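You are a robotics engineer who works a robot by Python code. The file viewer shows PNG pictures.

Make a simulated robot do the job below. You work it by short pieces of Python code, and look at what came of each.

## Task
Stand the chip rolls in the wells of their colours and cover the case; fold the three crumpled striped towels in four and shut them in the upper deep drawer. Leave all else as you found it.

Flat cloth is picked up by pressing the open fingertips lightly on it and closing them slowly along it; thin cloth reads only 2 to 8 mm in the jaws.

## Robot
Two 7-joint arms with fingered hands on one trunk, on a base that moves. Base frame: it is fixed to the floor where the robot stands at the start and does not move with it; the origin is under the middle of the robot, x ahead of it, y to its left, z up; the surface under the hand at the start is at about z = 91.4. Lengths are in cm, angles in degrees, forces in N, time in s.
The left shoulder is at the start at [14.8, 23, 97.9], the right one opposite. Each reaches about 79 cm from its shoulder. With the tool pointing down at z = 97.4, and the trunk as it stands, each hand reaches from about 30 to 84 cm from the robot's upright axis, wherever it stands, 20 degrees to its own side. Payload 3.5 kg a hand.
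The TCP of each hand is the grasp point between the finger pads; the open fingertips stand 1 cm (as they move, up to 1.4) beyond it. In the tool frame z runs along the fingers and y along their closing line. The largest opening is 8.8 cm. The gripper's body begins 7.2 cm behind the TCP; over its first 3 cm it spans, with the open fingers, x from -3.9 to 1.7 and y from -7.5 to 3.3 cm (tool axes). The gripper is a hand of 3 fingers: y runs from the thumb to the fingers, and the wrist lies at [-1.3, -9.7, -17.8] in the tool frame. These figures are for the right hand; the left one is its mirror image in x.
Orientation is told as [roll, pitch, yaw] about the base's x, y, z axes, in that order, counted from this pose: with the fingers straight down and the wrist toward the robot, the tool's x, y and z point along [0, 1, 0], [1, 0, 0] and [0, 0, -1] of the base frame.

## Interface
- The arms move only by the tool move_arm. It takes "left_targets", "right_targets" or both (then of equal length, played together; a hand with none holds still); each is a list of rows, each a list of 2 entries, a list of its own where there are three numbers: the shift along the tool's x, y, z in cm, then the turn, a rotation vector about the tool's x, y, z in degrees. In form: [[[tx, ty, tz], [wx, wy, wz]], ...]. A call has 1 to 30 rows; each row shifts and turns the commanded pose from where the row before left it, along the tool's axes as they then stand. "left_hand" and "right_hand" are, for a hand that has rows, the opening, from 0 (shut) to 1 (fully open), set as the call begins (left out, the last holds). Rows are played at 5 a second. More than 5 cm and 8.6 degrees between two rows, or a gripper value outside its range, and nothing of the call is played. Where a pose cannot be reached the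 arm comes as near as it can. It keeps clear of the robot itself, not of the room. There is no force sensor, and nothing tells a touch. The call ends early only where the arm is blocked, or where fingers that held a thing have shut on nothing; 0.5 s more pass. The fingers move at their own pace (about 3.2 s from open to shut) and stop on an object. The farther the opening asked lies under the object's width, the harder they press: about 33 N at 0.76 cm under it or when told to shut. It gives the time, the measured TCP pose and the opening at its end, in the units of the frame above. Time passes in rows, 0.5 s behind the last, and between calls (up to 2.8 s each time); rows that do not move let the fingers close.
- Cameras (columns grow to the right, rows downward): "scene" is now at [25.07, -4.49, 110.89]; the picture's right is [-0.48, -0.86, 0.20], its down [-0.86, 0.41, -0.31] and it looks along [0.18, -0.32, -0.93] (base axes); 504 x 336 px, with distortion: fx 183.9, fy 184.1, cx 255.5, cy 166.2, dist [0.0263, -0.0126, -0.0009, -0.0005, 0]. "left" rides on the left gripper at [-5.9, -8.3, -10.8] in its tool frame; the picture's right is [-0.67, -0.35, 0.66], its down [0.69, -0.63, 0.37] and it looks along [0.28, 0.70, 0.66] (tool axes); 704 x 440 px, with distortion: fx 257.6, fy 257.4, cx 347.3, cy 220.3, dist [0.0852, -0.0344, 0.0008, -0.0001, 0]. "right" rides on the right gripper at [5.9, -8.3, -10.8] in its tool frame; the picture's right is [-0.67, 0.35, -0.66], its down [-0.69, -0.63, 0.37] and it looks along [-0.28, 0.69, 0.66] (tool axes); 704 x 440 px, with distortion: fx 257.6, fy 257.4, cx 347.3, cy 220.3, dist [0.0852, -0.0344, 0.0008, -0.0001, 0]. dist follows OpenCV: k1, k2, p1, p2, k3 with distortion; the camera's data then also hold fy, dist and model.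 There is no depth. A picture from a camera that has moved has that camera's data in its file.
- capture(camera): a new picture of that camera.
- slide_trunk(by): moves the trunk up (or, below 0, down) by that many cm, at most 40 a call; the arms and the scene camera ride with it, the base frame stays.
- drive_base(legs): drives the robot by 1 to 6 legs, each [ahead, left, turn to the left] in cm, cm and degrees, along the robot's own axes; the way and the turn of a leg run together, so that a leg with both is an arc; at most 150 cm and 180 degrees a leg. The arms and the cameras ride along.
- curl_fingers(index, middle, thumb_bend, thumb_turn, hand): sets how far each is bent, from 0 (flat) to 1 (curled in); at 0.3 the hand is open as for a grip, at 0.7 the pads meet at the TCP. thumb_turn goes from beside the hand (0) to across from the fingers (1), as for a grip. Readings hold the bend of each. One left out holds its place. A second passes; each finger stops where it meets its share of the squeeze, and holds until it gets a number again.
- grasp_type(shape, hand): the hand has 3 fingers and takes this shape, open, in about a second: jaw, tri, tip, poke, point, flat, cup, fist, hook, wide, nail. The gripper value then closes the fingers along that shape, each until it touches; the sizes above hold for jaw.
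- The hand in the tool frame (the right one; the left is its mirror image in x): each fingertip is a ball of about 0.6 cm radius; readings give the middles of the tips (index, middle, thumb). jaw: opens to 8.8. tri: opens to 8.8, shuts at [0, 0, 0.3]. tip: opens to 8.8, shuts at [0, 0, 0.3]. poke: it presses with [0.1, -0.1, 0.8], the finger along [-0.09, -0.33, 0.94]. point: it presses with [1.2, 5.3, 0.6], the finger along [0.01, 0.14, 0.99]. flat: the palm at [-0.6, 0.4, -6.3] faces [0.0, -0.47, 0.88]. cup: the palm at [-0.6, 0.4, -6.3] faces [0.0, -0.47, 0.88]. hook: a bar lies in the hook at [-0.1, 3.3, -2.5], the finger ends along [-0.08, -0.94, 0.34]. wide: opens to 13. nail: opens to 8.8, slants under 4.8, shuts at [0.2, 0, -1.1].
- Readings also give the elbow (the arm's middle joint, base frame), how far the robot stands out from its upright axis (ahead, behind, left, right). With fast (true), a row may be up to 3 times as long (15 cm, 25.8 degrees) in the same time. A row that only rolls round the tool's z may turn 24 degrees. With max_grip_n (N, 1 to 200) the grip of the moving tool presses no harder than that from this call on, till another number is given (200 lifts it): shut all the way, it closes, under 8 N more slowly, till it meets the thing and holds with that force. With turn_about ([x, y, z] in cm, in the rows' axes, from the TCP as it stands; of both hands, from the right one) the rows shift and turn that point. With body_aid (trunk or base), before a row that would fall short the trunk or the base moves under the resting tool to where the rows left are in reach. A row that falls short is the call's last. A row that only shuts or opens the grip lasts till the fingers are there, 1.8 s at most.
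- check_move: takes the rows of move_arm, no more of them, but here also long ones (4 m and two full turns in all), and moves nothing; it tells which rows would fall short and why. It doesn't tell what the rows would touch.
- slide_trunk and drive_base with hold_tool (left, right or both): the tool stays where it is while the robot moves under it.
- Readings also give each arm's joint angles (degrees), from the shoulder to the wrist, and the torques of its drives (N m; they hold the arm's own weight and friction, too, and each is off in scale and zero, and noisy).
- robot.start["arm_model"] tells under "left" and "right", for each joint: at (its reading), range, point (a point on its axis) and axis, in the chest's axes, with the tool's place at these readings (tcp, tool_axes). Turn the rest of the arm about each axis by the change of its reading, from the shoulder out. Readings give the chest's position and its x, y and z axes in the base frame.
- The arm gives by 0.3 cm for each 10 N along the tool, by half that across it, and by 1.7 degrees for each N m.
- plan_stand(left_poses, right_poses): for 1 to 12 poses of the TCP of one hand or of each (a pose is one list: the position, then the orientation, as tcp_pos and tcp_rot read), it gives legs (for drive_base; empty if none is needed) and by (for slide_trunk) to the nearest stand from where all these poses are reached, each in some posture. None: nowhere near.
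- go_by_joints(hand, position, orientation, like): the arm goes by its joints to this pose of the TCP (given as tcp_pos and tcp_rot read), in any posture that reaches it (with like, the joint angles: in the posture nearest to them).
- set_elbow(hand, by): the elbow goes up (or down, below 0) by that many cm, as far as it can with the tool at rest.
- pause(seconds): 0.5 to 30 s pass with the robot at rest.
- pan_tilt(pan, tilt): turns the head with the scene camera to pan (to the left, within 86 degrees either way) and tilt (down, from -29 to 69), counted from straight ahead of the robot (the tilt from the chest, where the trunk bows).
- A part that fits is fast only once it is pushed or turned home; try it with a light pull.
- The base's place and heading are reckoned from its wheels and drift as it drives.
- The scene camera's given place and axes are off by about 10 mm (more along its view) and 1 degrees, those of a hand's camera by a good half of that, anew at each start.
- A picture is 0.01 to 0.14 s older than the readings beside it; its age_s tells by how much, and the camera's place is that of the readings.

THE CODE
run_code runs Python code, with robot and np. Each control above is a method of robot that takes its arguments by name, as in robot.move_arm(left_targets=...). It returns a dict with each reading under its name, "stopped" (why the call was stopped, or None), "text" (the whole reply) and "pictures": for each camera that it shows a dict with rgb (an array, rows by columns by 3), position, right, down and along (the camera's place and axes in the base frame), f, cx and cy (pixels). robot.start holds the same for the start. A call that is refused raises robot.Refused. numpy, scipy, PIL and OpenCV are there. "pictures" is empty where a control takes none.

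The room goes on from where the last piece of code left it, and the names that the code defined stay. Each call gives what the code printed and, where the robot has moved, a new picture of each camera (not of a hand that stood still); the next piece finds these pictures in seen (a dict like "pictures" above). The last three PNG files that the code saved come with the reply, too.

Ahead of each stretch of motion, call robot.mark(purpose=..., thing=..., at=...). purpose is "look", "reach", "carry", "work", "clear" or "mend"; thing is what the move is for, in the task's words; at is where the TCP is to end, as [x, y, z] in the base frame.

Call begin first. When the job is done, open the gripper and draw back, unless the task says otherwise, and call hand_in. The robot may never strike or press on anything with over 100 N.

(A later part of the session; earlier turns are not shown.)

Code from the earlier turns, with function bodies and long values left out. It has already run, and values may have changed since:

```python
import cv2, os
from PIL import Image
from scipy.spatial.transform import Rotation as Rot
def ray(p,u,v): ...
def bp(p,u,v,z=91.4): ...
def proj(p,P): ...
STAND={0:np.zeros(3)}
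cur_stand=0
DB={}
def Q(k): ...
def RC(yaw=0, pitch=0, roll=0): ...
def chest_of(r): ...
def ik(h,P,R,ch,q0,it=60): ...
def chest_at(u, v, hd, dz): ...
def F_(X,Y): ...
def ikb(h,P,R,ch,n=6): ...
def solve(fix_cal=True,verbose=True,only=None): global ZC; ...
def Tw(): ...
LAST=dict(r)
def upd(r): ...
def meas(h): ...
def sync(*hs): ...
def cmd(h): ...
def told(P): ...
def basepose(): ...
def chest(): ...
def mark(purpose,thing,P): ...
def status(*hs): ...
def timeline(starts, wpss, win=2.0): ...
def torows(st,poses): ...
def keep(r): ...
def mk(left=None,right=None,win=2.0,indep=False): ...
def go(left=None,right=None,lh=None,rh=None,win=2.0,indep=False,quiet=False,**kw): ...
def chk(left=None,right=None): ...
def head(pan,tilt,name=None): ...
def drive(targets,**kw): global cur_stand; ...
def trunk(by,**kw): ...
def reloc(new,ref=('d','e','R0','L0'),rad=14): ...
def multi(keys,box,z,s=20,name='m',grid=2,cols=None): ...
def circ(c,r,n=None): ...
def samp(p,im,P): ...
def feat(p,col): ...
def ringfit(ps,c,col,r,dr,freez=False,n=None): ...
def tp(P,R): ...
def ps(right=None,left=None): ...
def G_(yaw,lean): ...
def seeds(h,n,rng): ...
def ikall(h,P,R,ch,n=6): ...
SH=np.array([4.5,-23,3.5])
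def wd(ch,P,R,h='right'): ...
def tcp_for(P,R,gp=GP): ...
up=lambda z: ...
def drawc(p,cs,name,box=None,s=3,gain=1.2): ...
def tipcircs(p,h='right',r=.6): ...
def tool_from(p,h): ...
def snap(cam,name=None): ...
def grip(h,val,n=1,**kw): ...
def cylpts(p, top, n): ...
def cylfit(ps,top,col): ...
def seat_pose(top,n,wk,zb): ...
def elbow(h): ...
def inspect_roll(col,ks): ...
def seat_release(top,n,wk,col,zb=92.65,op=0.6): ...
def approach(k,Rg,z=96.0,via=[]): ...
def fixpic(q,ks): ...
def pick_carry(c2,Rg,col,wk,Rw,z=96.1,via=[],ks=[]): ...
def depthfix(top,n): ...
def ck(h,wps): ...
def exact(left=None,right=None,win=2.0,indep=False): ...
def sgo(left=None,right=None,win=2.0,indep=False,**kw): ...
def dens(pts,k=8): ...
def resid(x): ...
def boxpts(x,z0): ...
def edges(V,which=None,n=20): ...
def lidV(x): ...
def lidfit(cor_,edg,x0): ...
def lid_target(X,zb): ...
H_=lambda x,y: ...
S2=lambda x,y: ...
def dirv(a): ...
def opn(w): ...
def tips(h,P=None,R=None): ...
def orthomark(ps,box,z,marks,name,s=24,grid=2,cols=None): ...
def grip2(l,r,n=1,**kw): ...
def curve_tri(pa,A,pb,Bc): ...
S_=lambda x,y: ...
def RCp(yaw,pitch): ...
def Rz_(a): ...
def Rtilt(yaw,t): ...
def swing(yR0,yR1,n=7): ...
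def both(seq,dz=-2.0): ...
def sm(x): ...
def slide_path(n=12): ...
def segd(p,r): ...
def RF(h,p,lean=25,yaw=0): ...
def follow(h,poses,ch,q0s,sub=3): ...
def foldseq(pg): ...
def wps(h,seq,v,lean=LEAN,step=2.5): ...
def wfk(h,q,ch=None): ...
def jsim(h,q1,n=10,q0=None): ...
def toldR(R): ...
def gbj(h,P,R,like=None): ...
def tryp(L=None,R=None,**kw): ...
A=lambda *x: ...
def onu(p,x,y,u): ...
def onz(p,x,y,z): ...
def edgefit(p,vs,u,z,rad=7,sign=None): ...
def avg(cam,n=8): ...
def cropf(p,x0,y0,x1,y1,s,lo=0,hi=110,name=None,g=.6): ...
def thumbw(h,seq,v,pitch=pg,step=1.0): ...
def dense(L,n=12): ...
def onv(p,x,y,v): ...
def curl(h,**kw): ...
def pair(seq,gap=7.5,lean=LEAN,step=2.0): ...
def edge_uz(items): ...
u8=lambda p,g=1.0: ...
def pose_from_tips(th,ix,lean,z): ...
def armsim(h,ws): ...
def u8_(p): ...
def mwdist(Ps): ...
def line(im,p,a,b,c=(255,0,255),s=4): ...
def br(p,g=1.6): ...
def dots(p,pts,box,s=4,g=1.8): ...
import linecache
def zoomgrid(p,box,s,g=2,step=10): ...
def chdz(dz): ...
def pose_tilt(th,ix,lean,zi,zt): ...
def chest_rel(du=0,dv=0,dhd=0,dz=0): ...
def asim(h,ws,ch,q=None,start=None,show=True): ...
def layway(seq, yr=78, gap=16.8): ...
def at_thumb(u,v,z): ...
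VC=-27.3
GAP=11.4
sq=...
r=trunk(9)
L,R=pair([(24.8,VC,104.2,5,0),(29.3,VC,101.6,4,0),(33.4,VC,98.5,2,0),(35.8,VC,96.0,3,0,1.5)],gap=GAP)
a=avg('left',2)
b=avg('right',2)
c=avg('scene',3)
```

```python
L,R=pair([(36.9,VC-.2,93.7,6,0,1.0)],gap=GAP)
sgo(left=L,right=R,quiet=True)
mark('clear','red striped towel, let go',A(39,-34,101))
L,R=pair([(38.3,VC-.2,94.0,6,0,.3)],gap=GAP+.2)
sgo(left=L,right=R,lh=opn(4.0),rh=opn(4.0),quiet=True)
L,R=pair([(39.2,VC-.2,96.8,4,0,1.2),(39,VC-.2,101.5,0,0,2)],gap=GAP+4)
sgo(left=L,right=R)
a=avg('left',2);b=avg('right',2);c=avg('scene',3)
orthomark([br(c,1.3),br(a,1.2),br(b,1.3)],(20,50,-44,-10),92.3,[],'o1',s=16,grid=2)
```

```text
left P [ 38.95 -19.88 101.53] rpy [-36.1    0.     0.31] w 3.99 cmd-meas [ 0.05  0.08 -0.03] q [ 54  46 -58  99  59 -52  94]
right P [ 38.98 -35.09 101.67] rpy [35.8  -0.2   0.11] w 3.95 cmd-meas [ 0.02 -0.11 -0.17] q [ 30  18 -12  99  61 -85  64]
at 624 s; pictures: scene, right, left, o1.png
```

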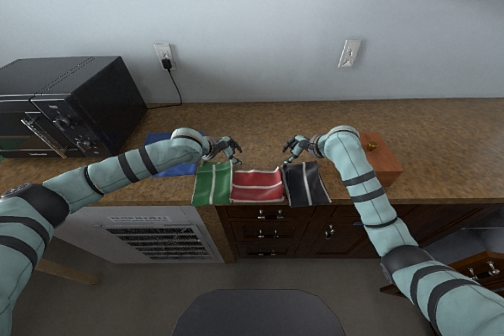

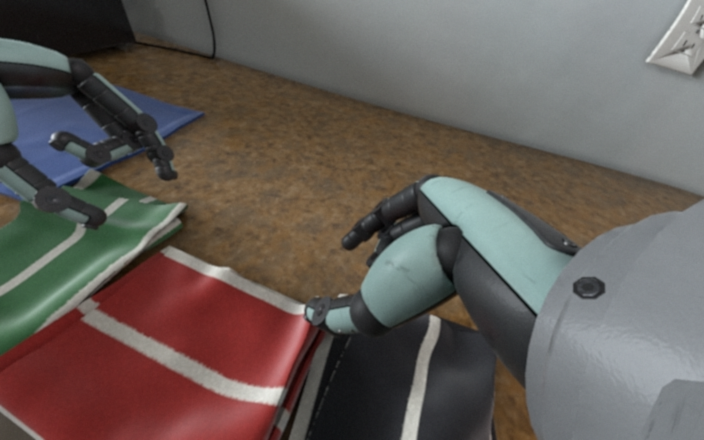

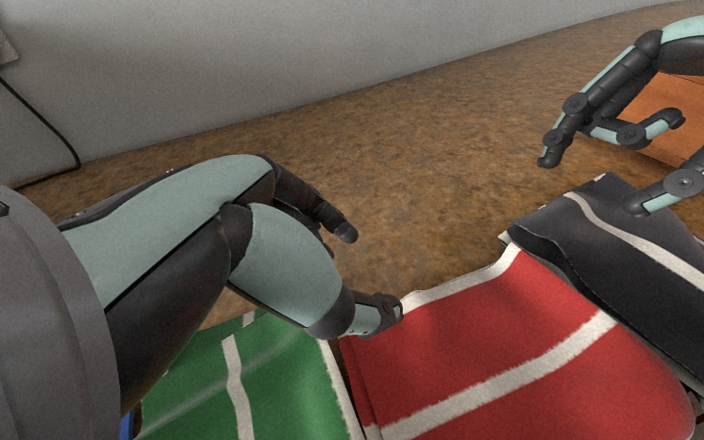

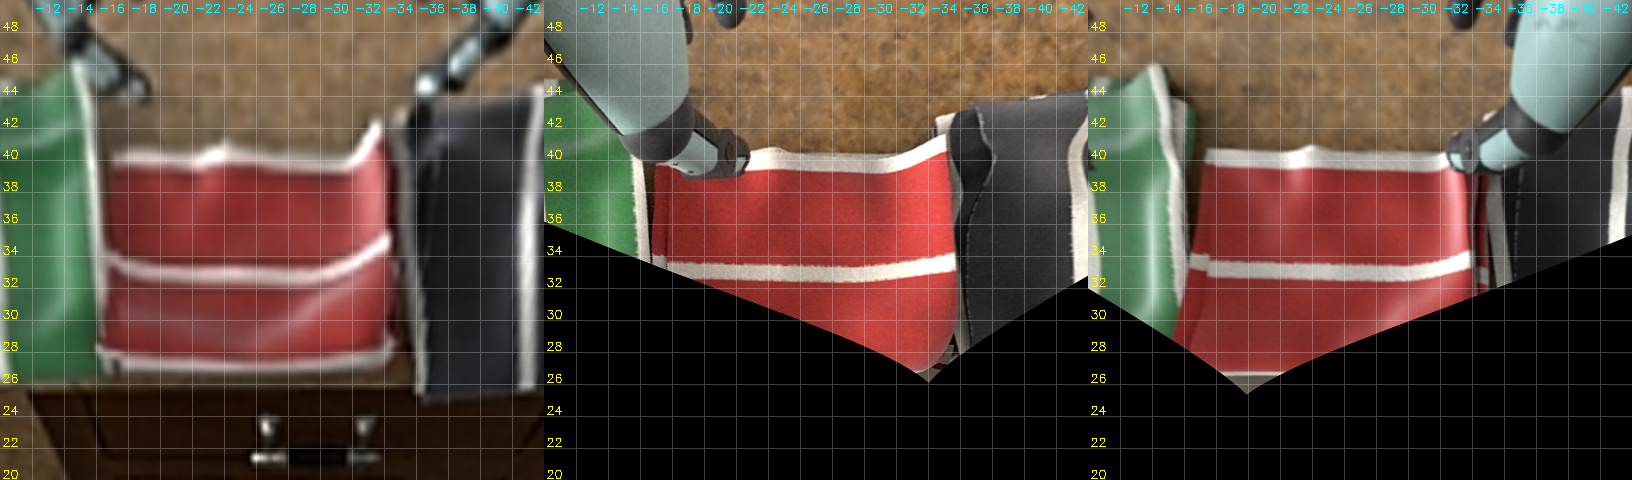

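```python
print(list(DB.keys()))
c=avg('scene',16)
def front(p,u,box,s=10,g=2.5,grid=5):
    v0,v1,z0,z1=box;vs=np.arange(v1,v0,-1/s);zs=np.arange(z1,z0,-1/s);V,Z=np.meshgrid(vs,zs)
    uv=proj(p,np.stack([np.full(V.size,u),V.ravel(),Z.ravel()],1)).astype(np.float32)
    im=cv2.remap(np.asarray(p['rgb'],np.float32),uv[:,0].reshape(V.shape),uv[:,1].reshape(V.shape),cv2.INTER_CUBIC)
    im=(255*np.clip(im*g/255,0,1)**.75).astype(np.uint8)
    for v in range(int(np.ceil(v0/grid))*grid,int(v1),grid):
        x=int((v1-v)*s);cv2.line(im,(x,0),(x,10),(0,255,255),1);cv2.putText(im,str(v),(x-10,22),0,.4,(0,255,255),1)
    for z in range(int(np.ceil(z0/grid))*grid,int(z1),grid):
        y=int((z1-z)*s);cv2.line(im,(0,y),(10,y),(255,255,0),1);cv2.putText(im,str(z),(12,y+4),0,.4,(255,255,0),1)
    return im
Image.fromarray(np.concatenate([front(c,31.3,(-60,0,0,92)),front(Q('rs3'),31.3,(-60,0,0,92))],1)).save('o1.png')
Image.fromarray(zoomgrid(c,(170,195,370,336),6,2.5)).save('o2.png')
print(LAST['stands out'],basepose(),chest()[0],c['position'])
print(robot.start['text'][:3000])
```

```text
['a', 'b', 'c', 'd', 'e', 's0', 'Rs', 'Ls', 'R0', 'L0', 'f', 'g', 'R1', 'L1', 'h', 'R2', 'L2', 'R3', 'i', 'R4', 'R5', 'R6', 'R7', 'R8', 'j', 'R9', 'R10', 'k', 'R11', 'l', 'R12', 'm', 'R13', 'n', 'L3', 'o', 'R14', 'p', 'L4', 'R15', 'q', 'r', 'L5', 'R16', 'La', 'Ra', 'Sa', 'Lb', 'Rb', 'Sb', 'Lc', 'Rc', 'Sc', 'Sd', 'Se', 'Sf', 'L6', 'R17', 'L7', 'R18', 'Sg', 'R19', 'L8', 'Sh', 'Si', 'L9', 'R20', 'Sj', 'red0', 'rs1', 'rl2', 'rr2', 'rs2', 'rs3', 'rs4']
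[58.0, 26.0, 47.0, 37.0] [-14.29 -25.67   0.21] [-16.42 -25.96 127.19] [ -4.45 -26.34 146.08]
time: 0.0
left_tcp_pos: [53.13, 6.89, 98.23]
left_tcp_rot: [0.1, 0.1, 0.1]
left_grip_width: 8.77
left_shape: jaw
left_bend: [0.3, 0.3, 0.3, 0.97]
left_fingertips: [[-0.43, 4.92, 0.24], [0.84, 5.01, 0.33], [0.02, -5.02, 0.14]]
left_joint angles: [138.4, 62.3, -77.7, 114.2, 121.0, -107.8, 117.4]
left_joint torques: [9.52, 2.06, 4.57, -2.81, -0.4, -0.14, 0.02]
left_elbow: [37.4, 36.2, 113.1]
right_tcp_pos: [43.78, -35.02, 113.18]
right_tcp_rot: [0.0, 0.0, 0.1]
right_grip_width: 8.76
right_shape: jaw
right_bend: [0.3, 0.3, 0.3, 0.97]
right_fingertips: [[0.54, 4.91, 0.22], [-0.95, 5.03, 0.29], [-0.06, -4.93, 0.1]]
right_joint angles: [158.2, 104.3, -76.6, 105.2, 155.5, -135.9, 87.8]
right_joint torques: [6.7, -7.5, 2.43, -2.84, -0.22, 0.06, 0.0]
right_elbow: [20.3, -50.2, 110.0]
trunk travel left (down, up): [-6.6, 38.9]
robot x, y, heading: [0.17, 0.15, 0.2]
stands out: [60.0, 26.0, 42.0, 57.0]
chest position: [9.06, -0.09, 96.71]
chest axes: [[0.9213, 0.0003, -0.389], [0.0, 1.0, 0.0009], [0.389, -0.0009, 0.9212]]
head pan, tilt: [-31.2, 51.9]
at 624 s; pictures: o1.png, o2.png
```

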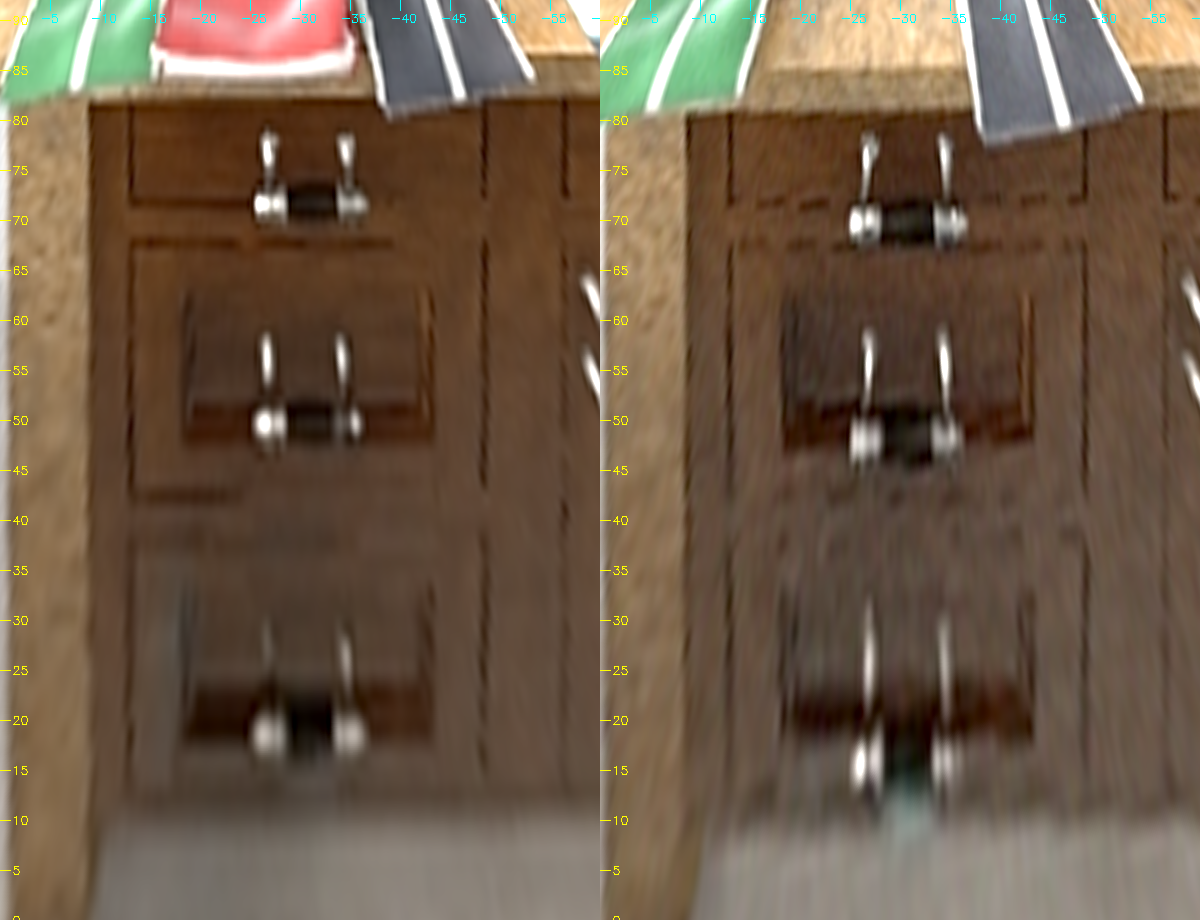

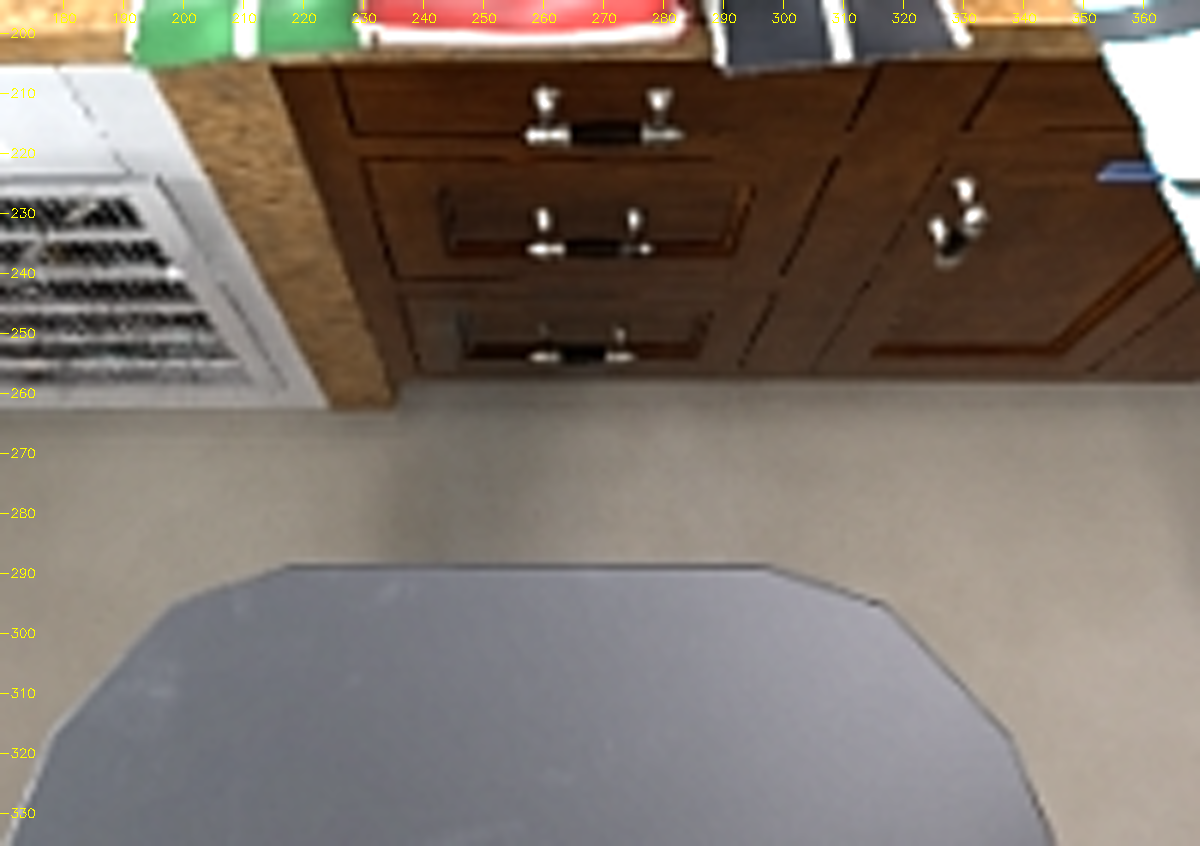

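```python
ks=[k for k in DB if k[0] in 'LR' and DB[k]['rgb'].shape[1]==704]
ims=[]
for k in ks:
    im=cv2.resize((255*np.clip(np.asarray(DB[k]['rgb'],float)*1.3/255,0,1)**.8).astype(np.uint8),(264,165),interpolation=cv2.INTER_AREA);cv2.putText(im,k,(4,16),0,.6,(255,255,0),2);ims.append(im)
while len(ims)%6:ims.append(np.zeros_like(ims[0]))
Image.fromarray(np.concatenate([np.concatenate(ims[i:i+6],1) for i in range(0,len(ims),6)],0)).save('o1.png')
ks=[k for k in DB if DB[k]['rgb'].shape[1]==504];ims=[]
for k in ks:
    im=cv2.resize((255*np.clip(np.asarray(DB[k]['rgb'],float)*1.3/255,0,1)**.8).astype(np.uint8),(252,168),interpolation=cv2.INTER_AREA);cv2.putText(im,k,(4,16),0,.6,(255,255,0),2);ims.append(im)
while len(ims)%6:ims.append(np.zeros_like(ims[0]))
Image.fromarray(np.concatenate([np.concatenate(ims[i:i+6],1) for i in range(0,len(ims),6)],0)).save('o2.png')
```

```text
at 624 s; pictures: o1.png, o2.png
```

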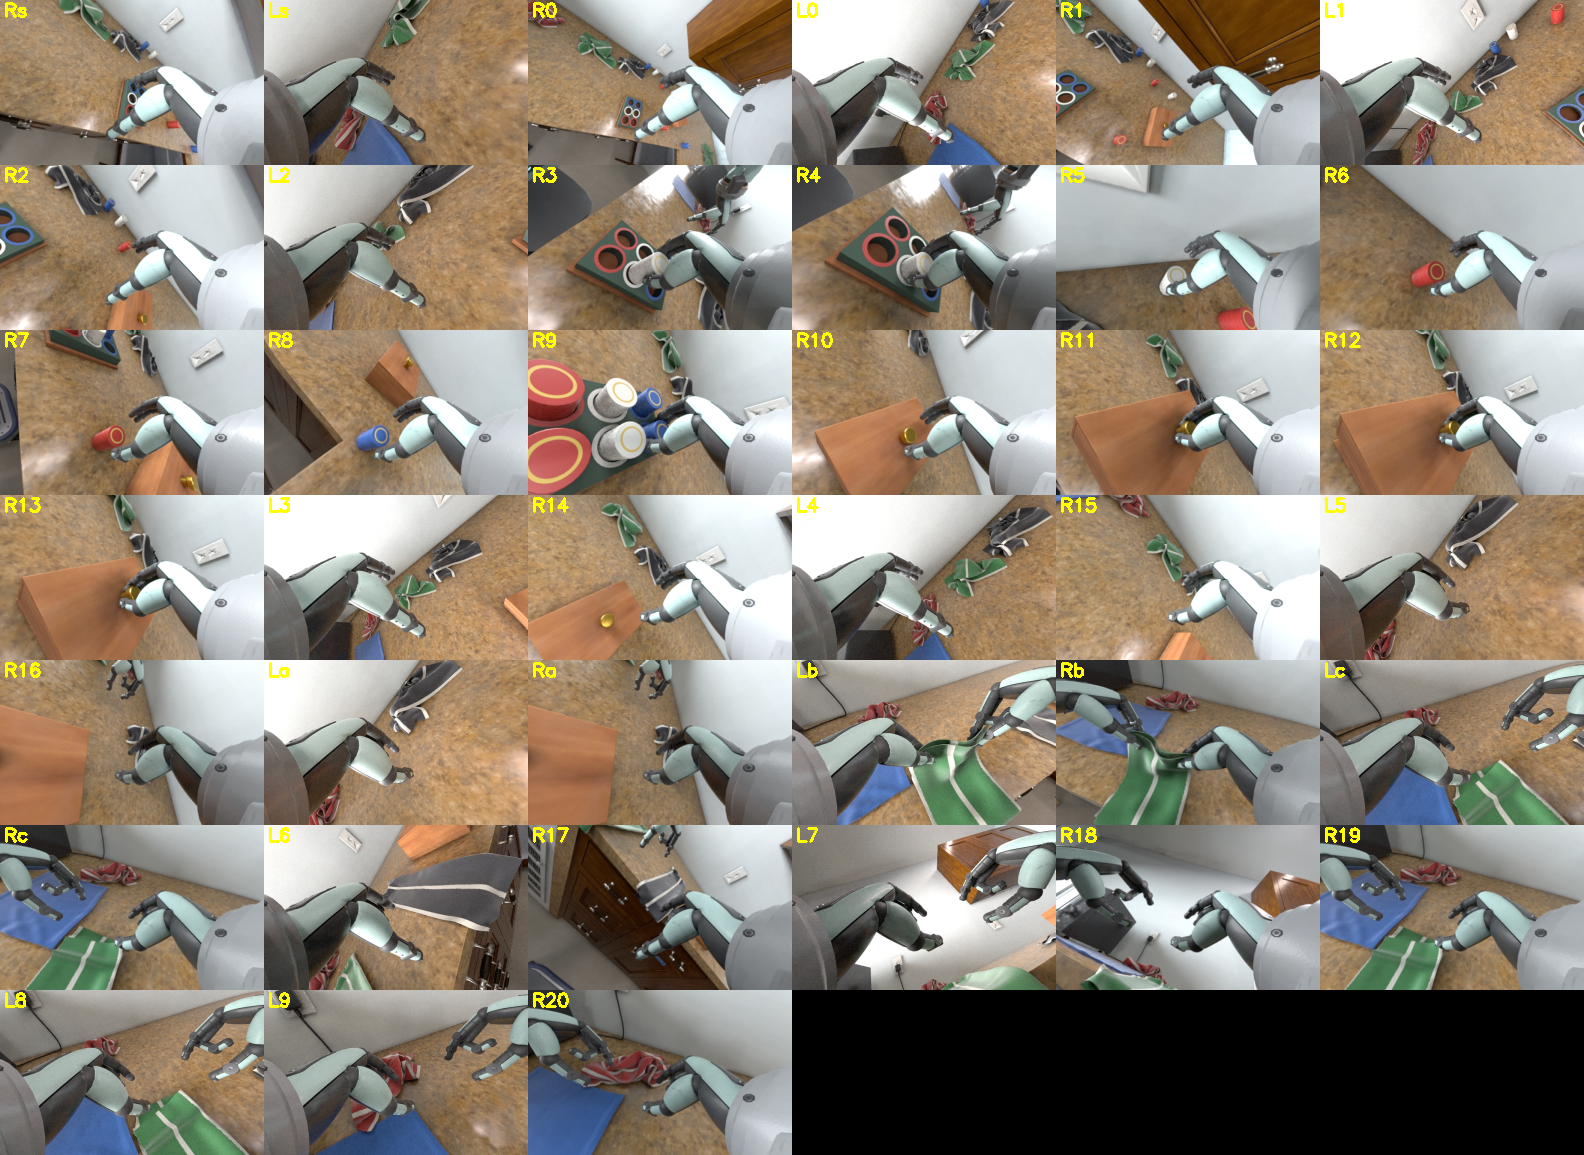

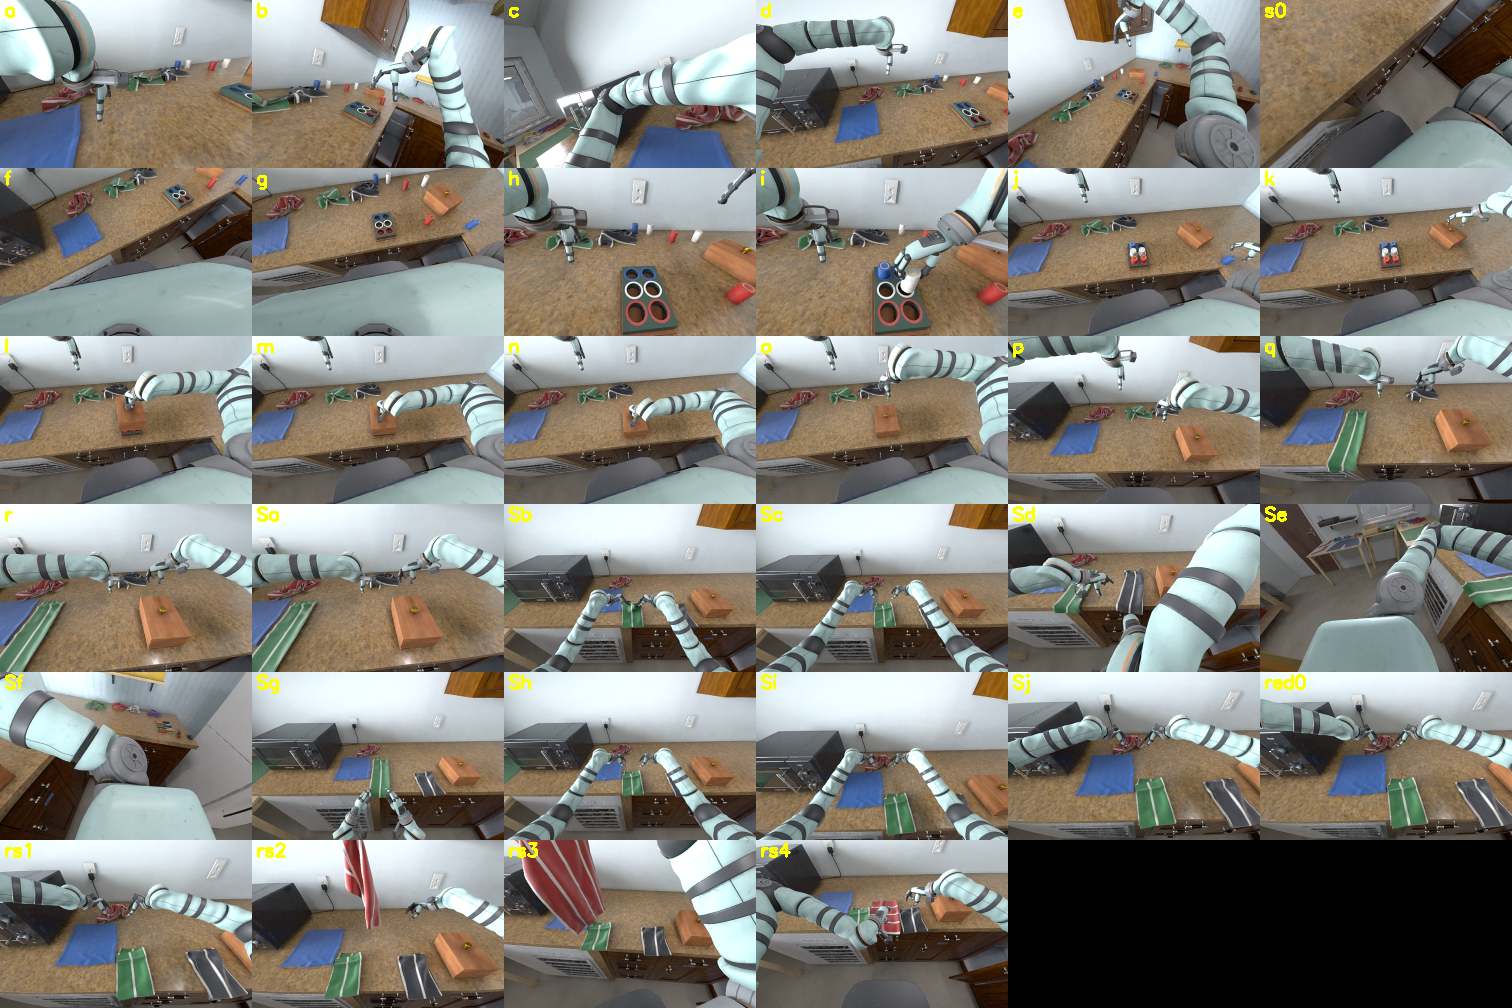

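```python
ims=[]
for k in['rs4','Sg','p','q','j','rs3']:
    p=Q(k);ims.append(zoomgrid(p,(140,220,380,336),3,2.0,20));print(k,np.round(p['position'],1),np.round(p['along'],2))
Image.fromarray(np.concatenate([np.concatenate(ims[i:i+2],1) for i in(0,2,4)],0)).save('o1.png')
Image.fromarray(np.concatenate([br(Q('R17'),2.2)['rgb'],br(Q('R3'),1.6)['rgb']],0)).save('o2.png')
Image.fromarray(np.concatenate([cv2.resize(br(Q(k),1.8)['rgb'],None,fx=1.5,fy=1.5) for k in('Se','Sf')],1)).save('o3.png')
for z in[20,40,60,70,80,90]:print(z,bp(c,218,289,z)-A(*basepose()[:2],0),bp(c,297,289,z)-A(*basepose()[:2],0),bp(c,344,335,z)-A(*basepose()[:2],0))
```

```text
rs4 [ -0.9 -26.4 136. ] [ 0.6   0.02 -0.8 ]
Sg [ -4.3 -10.9 146.2] [ 0.79  0.02 -0.61]
p [ 13.5 -30.6 148.3] [ 0.69  0.01 -0.72]
q [ 17.7 -30.6 136.1] [ 0.63  0.01 -0.78]
j [ 10.3 -61.  146.9] [ 0.55 -0.05 -0.83]
rs3 [  6.  -30.8 136.9] [ 0.67  0.03 -0.74]
20 [26.52 23.3  20.  ] [ 26.7  -21.88  20.  ] [  7.64 -42.53  20.  ]
40 [23.87 19.49 40.  ] [ 24.03 -18.52  40.  ] [  7.99 -35.89  40.  ]
60 [21.23 15.69 60.  ] [ 21.36 -15.15  60.  ] [  8.34 -29.25  60.  ]
70 [19.91 13.79 70.  ] [ 20.02 -13.47  70.  ] [  8.52 -25.93  70.  ]
80 [18.58 11.89 80.  ] [ 18.68 -11.79  80.  ] [  8.69 -22.61  80.  ]
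90 [17.26  9.99 90.  ] [ 17.34 -10.11  90.  ] [  8.87 -19.29  90.  ]
at 624 s; pictures: o1.png, o2.png, o3.png
```

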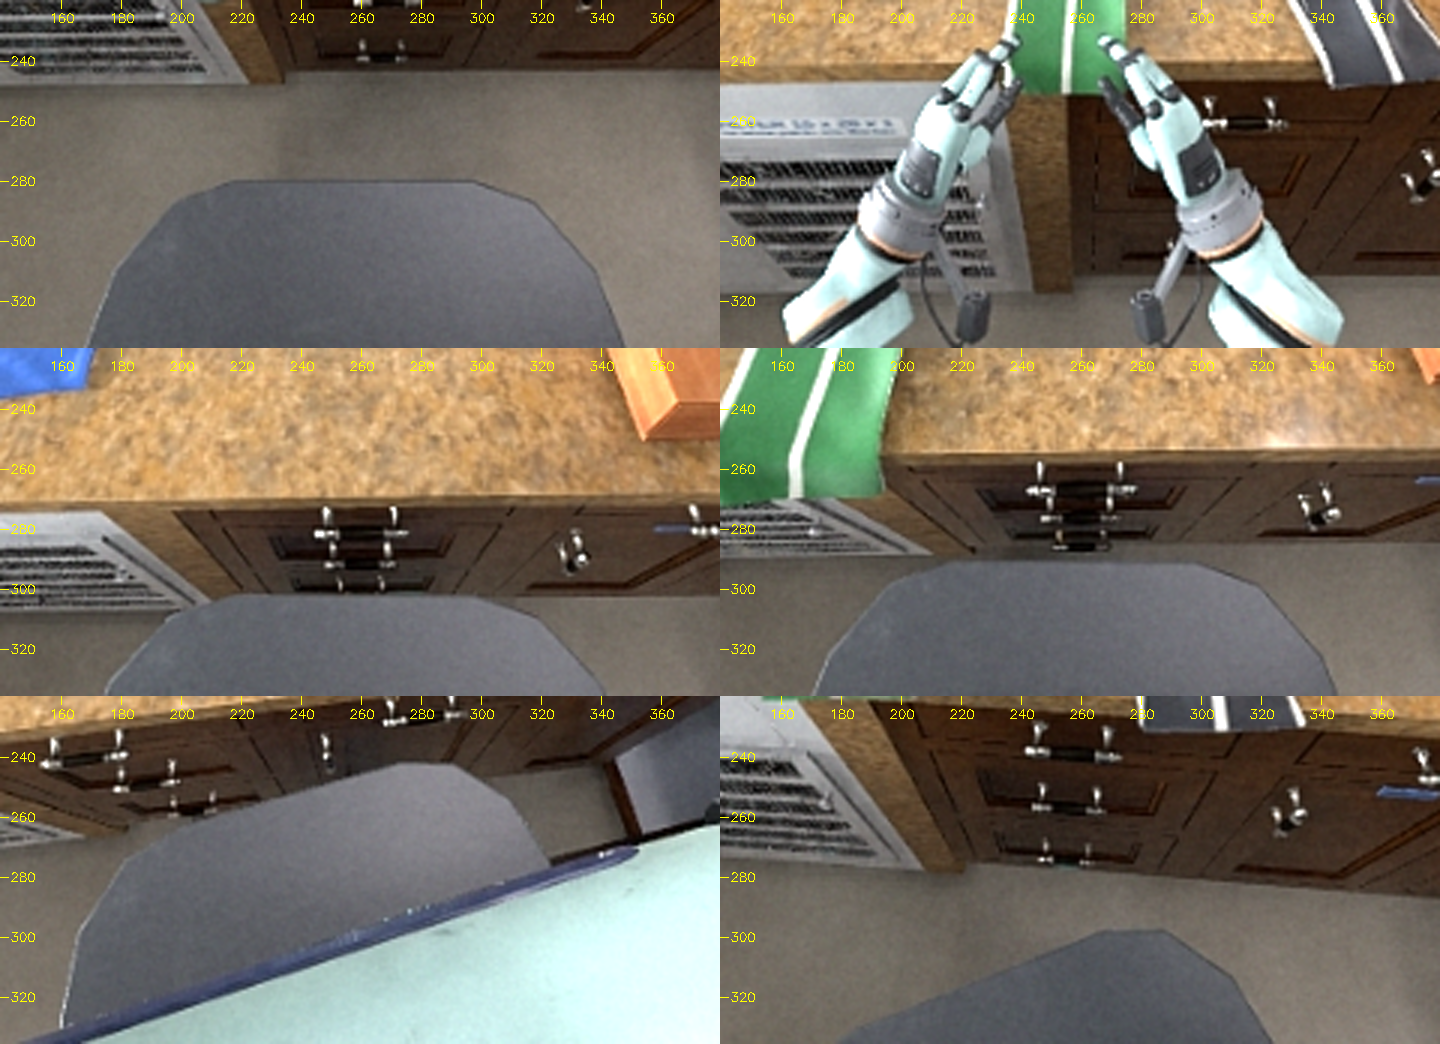

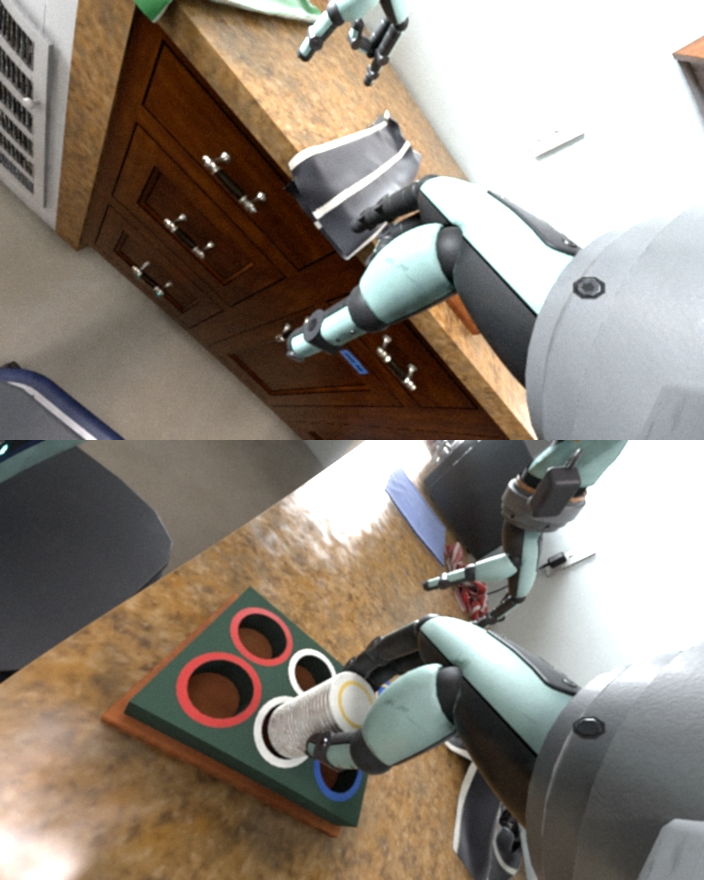

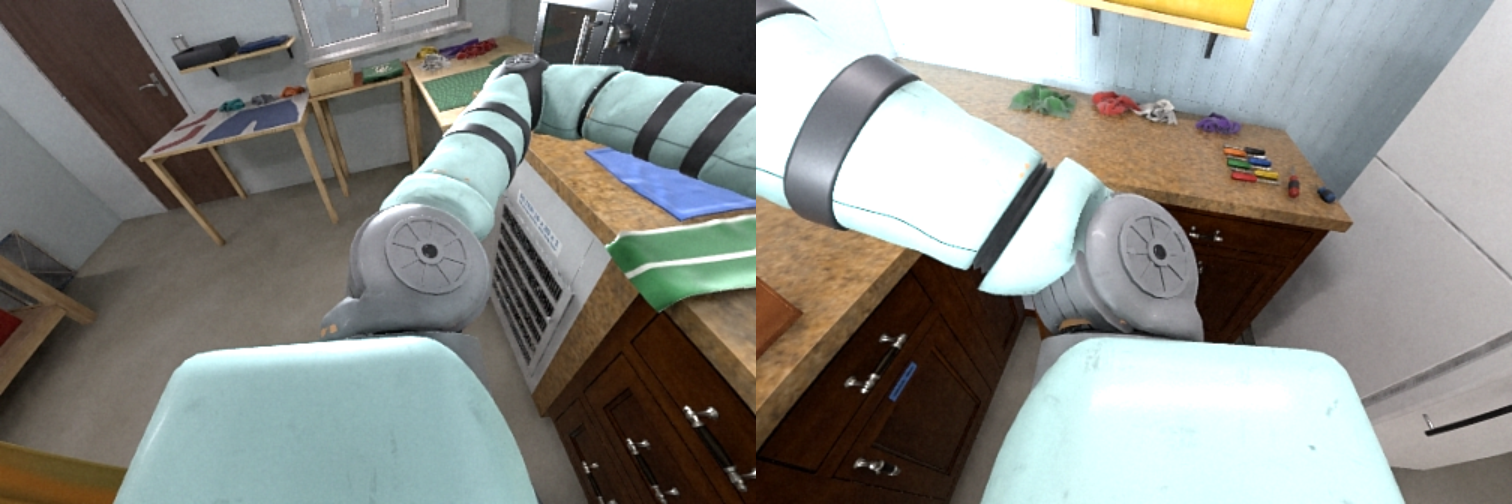

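```python
def CH(U,V,H,zc):
    f=(zc-96.71)/32.48;pit=np.radians(max(22.9-21.5*f,0));x=8.9-11.04*min(f,1.07)-1.3*np.sin(np.pi*np.clip(f,0,1))
    return A(U,V,0)+Rz_(H)@A(x,0,zc),Rz_(H)@Rot.from_euler('y',pit).as_matrix()
print(CH(*basepose(),127.19),chest(),SH)
for st in[(-24,7,-18),(-22,8,-10),(-26,6,-28),(-20,9,-20)]:
    print(st)
    for zc in[92,100,108,116,124]:
        ch=CH(*st,zc);w=lambda P,R:int(round(wd(ch,P,R)))
        print('  ',zc,'handle',w(A(28.5,-30.6,55),RC(0,-55)),w(A(10,-30.6,55),RC(0,-55)),w(A(-7.5,-30.6,55),RC(0,-55)),
         'pick',[w(A(27.3,v,91.7),RF('right',-82,l)) for v,l in((-10,36),(-25,15),(-42,0))],'off',[w(A(13,v,97),RC(0,-20)) for v in(-18,-25,-40)],
         'lay',[w(A(u,v,z),RC(0,p)) for v in(-23,-38) for u,z,p in((3,64,0),(22,47.5,8))])
```

```text
(array([-16.  , -25.67, 127.19]), array([[ 1.  , -0.  ,  0.05],
       [ 0.  ,  1.  ,  0.  ],
       [-0.05,  0.  ,  1.  ]])) (array([-16.42, -25.96, 127.19]), array([[ 1.  , -0.  ,  0.04],
       [ 0.  ,  1.  ,  0.  ],
       [-0.04, -0.  ,  1.  ]])) [  4.5 -23.    3.5]
(-24, 7, -18)
   92 handle 45 38 40 pick [30, 29, 35] off [22, 23, 31] lay [15, 41, 24, 45]
   100 handle 54 47 47 pick [36, 35, 40] off [19, 20, 29] lay [24, 49, 31, 53]
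   108 handle 63 56 55 pick [44, 43, 47] off [20, 22, 31] lay [33, 58, 39, 61]
   116 handle 72 65 63 pick [51, 51, 55] off [25, 26, 35] lay [42, 66, 47, 70]
   124 handle 80 74 72 pick [59, 58, 62] off [30, 32, 39] lay [51, 74, 55, 78]
(-22, 8, -10)
   92 handle 43 39 42 pick [25, 25, 33] off [19, 21, 30] lay [14, 37, 25, 43]
   100 handle 52 47 49 pick [32, 32, 38] off [14, 17, 28] lay [22, 46, 31, 50]
   108 handle 61 56 56 pick [40, 40, 45] off [15, 18, 29] lay [31, 55, 38, 59]
   116 handle 70 64 64 pick [48, 47, 52] off [20, 22, 32] lay [40, 63, 46, 67]
   124 handle 78 73 72 pick [56, 55, 59] off [26, 28, 37] lay [49, 72, 54, 75]
(-26, 6, -28)
   92 handle 48 39 38 pick [36, 34, 39] off [27, 27, 33] lay [20, 46, 26, 49]
   100 handle 57 48 46 pick [42, 40, 44] off [25, 26, 33] lay [28, 54, 33, 57]
   108 handle 66 58 55 pick [49, 47, 51] off [27, 28, 35] lay [36, 62, 41, 65]
   116 handle 75 67 63 pick [56, 55, 58] off [30, 32, 39] lay [45, 70, 50, 73]
   124 handle 83 75 72 pick [63, 62, 66] off [36, 37, 43] lay [53, 78, 58, 81]
(-20, 9, -20)
   92 handle 44 39 41 pick [27, 27, 34] off [20, 22, 31] lay [14, 39, 25, 44]
   100 handle 53 47 48 pick [34, 33, 40] off [16, 19, 29] lay [23, 47, 31, 52]
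   108 handle 62 56 56 pick [42, 41, 47] off [17, 20, 31] lay [32, 56, 39, 60]
   116 handle 71 65 64 pick [49, 49, 54] off [22, 24, 34] lay [41, 65, 47, 69]
   124 handle 79 74 72 pick [57, 57, 61] off [28, 30, 39] lay [50, 73, 55, 77]
at 624 s; pictures: none, as the robot has not moved
```

```python
def drive2(targets,**kw):
    global cur_stand
    u,v,hd=basepose();legs=[]
    for U,V,H in targets:
        th=H-hd;k=np.sinc(np.radians(th)/2/np.pi);dl=Rz_(-hd-th/2)@A(U-u,V-v,0)/k;legs.append([float(dl[0]),float(dl[1]),float(th)]);u,v,hd=U,V,H
    r=upd(robot.drive_base(legs=legs,**kw));n=max(STAND)+1;STAND[n]=STAND[cur_stand].copy();cur_stand=n;sync();print(np.round(legs,1),'->',basepose(),r['stopped']);return r
snap('scene','rs5')
mark('reach','upper deep drawer',A(28.5,-30.6,55))
drive2([(-15.5,0,-4),(-24.5,6.5,-25)])
head(-5,45,'rs6');reloc(['rs6'],ref=('d','g','p','r','Sg','rs2','rs3','rs4','rs5'));sync();status('left','right')
```

```text
[[ -2.1  25.6  -4.2]
 [-10.4   4.1 -21. ]] -> [-25.28   6.04 -25.79] None
{12: array([ -0.28,   0.67, -16.48])}
{('rs6', 'd'): (91, 0.1), ('rs6', 'g'): (89, 0.08), ('rs6', 'p'): (130, 0.11), ('rs6', 'r'): (150, 0.11), ('rs6', 'Sg'): (216, 0.12), ('rs6', 'rs2'): (144, 0.1), ('rs6', 'rs3'): (127, 0.07), ('rs6', 'rs4'): (115, 0.07), ('rs6', 'rs5'): (217, 0.12)}
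base [-25.3    5.87 -25.18]
left P [ 26.27 -11.35 101.57] rpy [-36.1    0.   -24.98] w 3.99 cmd-meas [0. 0. 0.] q [ 54  46 -58  99  59 -52  94]
right P [ 19.8  -25.11 101.66] rpy [ 35.8   -0.2  -25.08] w 3.95 cmd-meas [0. 0. 0.] q [ 30  18 -12  99  61 -85  64]
at 628 s; pictures: scene, right, left
```

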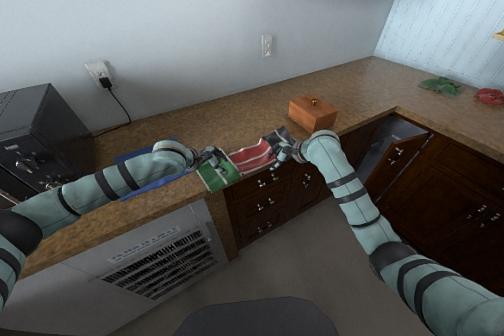

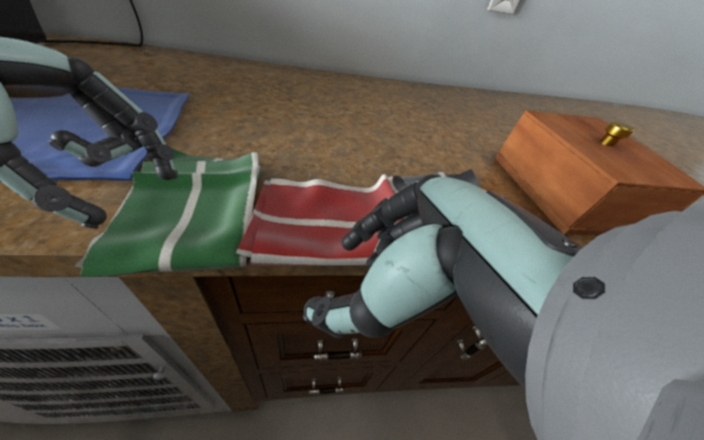

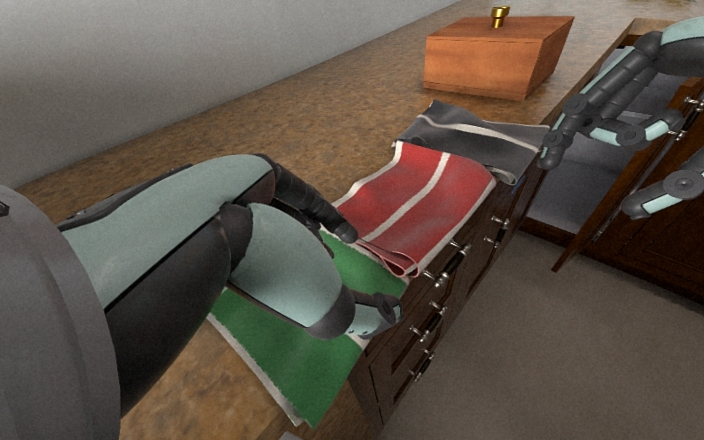

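```python
pR=avg('right',6);pL=avg('left',6);snap('right','R21');snap('left','L10')
mark('look','room behind the right elbow',meas('right')[0])
head(-80,45,'rs7');p=Q('rs7')
im=zoomgrid(p,(0,0,504,336),3,1.8,20)
for U in[-70,-60,-50,-40,-30,-20]:
    for V in[-20,-40,-60,-80]:
        uv=(proj(p,A(U,V,0))[0]+.5)*3
        if uv[0]>0:cv2.circle(im,tuple(uv.astype(int)),3,(255,0,255),-1);cv2.putText(im,'%d,%d'%(U,V),tuple(uv.astype(int)),0,.4,(255,0,255),1)
Image.fromarray(im).save('o1.png');print(p['position'])
```

```text
[-26.9   -3.49 146.68]
at 630 s; pictures: scene, o1.png
```

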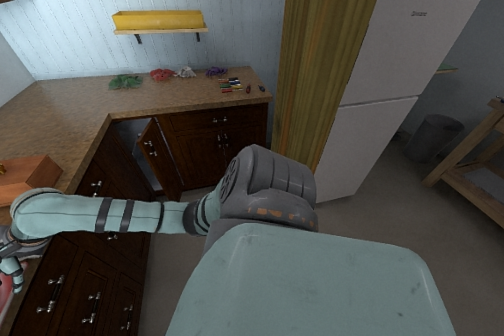

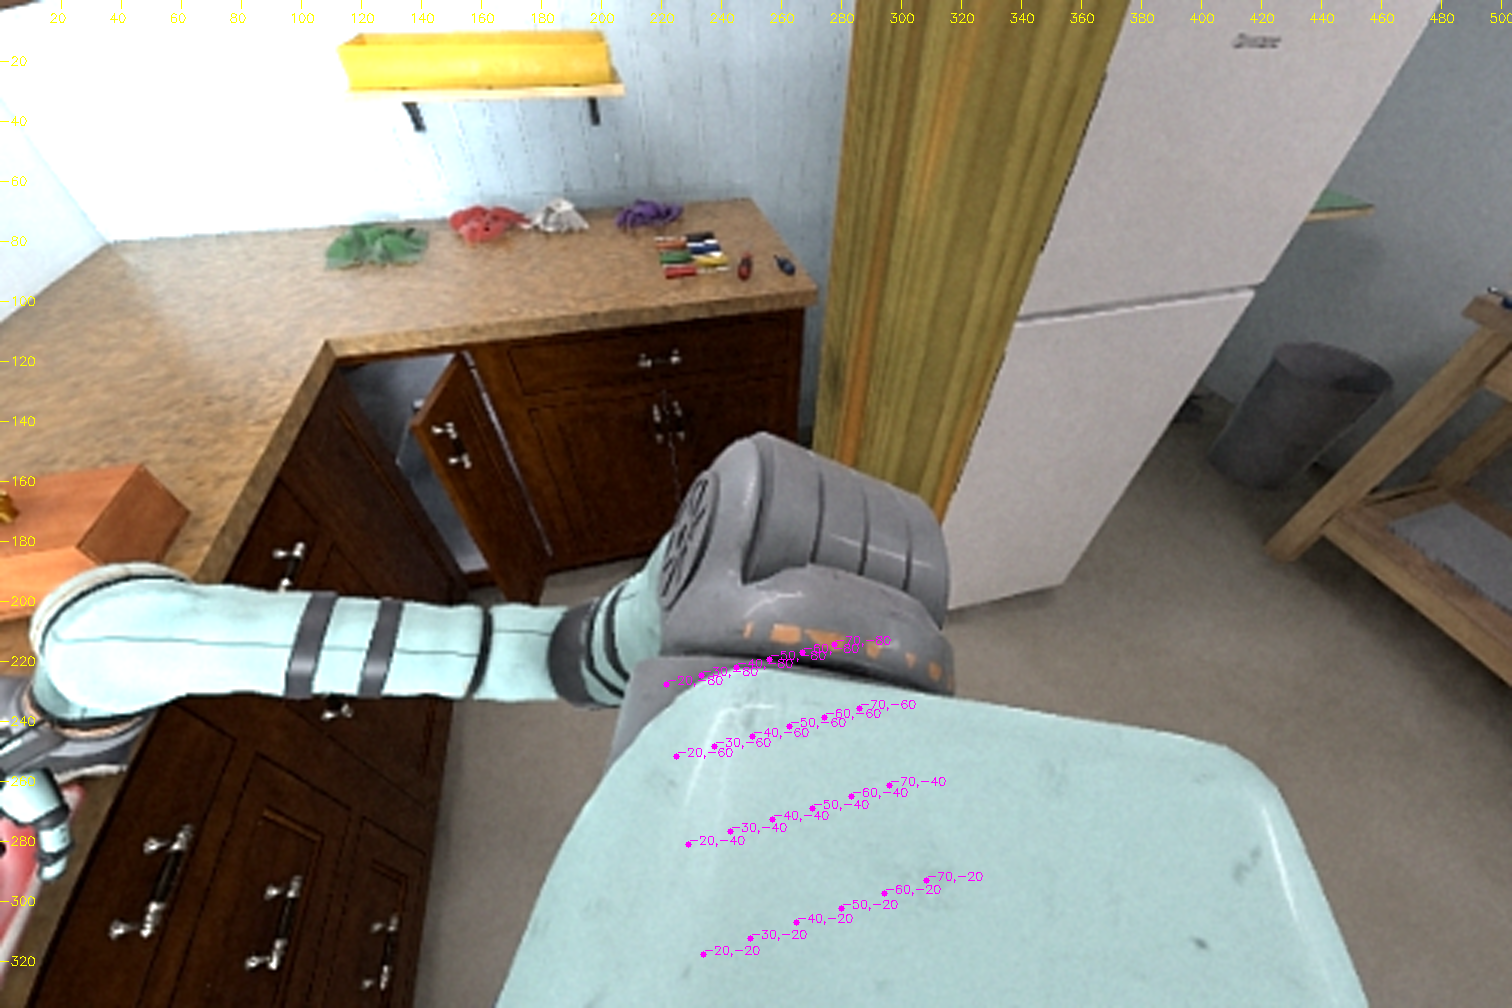

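```python
o=np.array(p['position'])
for n,pts in[('left edge',[(284,2),(271,140)]),('right edge',[(375,2),(316,170)]),('stripe (corner?)',[(311,2),(285,150)])]:
    for px in pts:
        d=ray(p,*px);az=np.degrees(np.arctan2(d[1],d[0]));print(n,round(az,1),[np.round(o+d*(U-o[0])/d[0],0) for U in(-42,-45,-50,-55)])
q=Q('Se');print(q['position'],q['along'])
for px in[(0,293),(83,308)]:
    d=ray(q,*px);print(np.degrees(np.arctan2(d[1],d[0])),d)
q=Q('Sf');print(q['position'],q['along'])
for px in[(503,0),(503,335),(503,168)]:
    d=ray(q,*px);print(np.degrees(np.arctan2(d[1],d[0])),d)
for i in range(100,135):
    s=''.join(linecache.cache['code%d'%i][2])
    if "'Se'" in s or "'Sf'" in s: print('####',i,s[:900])
```

```text
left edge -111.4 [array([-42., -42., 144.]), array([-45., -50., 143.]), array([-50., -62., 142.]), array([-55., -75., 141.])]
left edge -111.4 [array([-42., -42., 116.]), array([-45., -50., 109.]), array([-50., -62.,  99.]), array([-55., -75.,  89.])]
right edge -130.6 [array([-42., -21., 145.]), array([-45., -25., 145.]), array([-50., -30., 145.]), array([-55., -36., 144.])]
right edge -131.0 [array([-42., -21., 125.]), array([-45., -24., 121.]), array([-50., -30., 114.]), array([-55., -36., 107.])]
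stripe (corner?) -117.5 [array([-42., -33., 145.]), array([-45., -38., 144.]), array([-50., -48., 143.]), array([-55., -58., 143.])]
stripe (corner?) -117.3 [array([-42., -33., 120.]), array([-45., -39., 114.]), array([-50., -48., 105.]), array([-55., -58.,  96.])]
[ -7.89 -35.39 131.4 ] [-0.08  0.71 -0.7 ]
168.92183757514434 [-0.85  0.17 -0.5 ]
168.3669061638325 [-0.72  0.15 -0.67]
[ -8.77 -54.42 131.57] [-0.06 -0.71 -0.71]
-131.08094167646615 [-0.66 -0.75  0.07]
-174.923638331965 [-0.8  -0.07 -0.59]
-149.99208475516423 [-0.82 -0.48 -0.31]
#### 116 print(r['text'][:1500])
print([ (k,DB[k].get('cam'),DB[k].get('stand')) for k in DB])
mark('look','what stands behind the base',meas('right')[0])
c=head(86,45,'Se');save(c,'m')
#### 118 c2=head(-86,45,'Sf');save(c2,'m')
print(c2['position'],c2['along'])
at 630 s; pictures: none, as the robot has not moved
```

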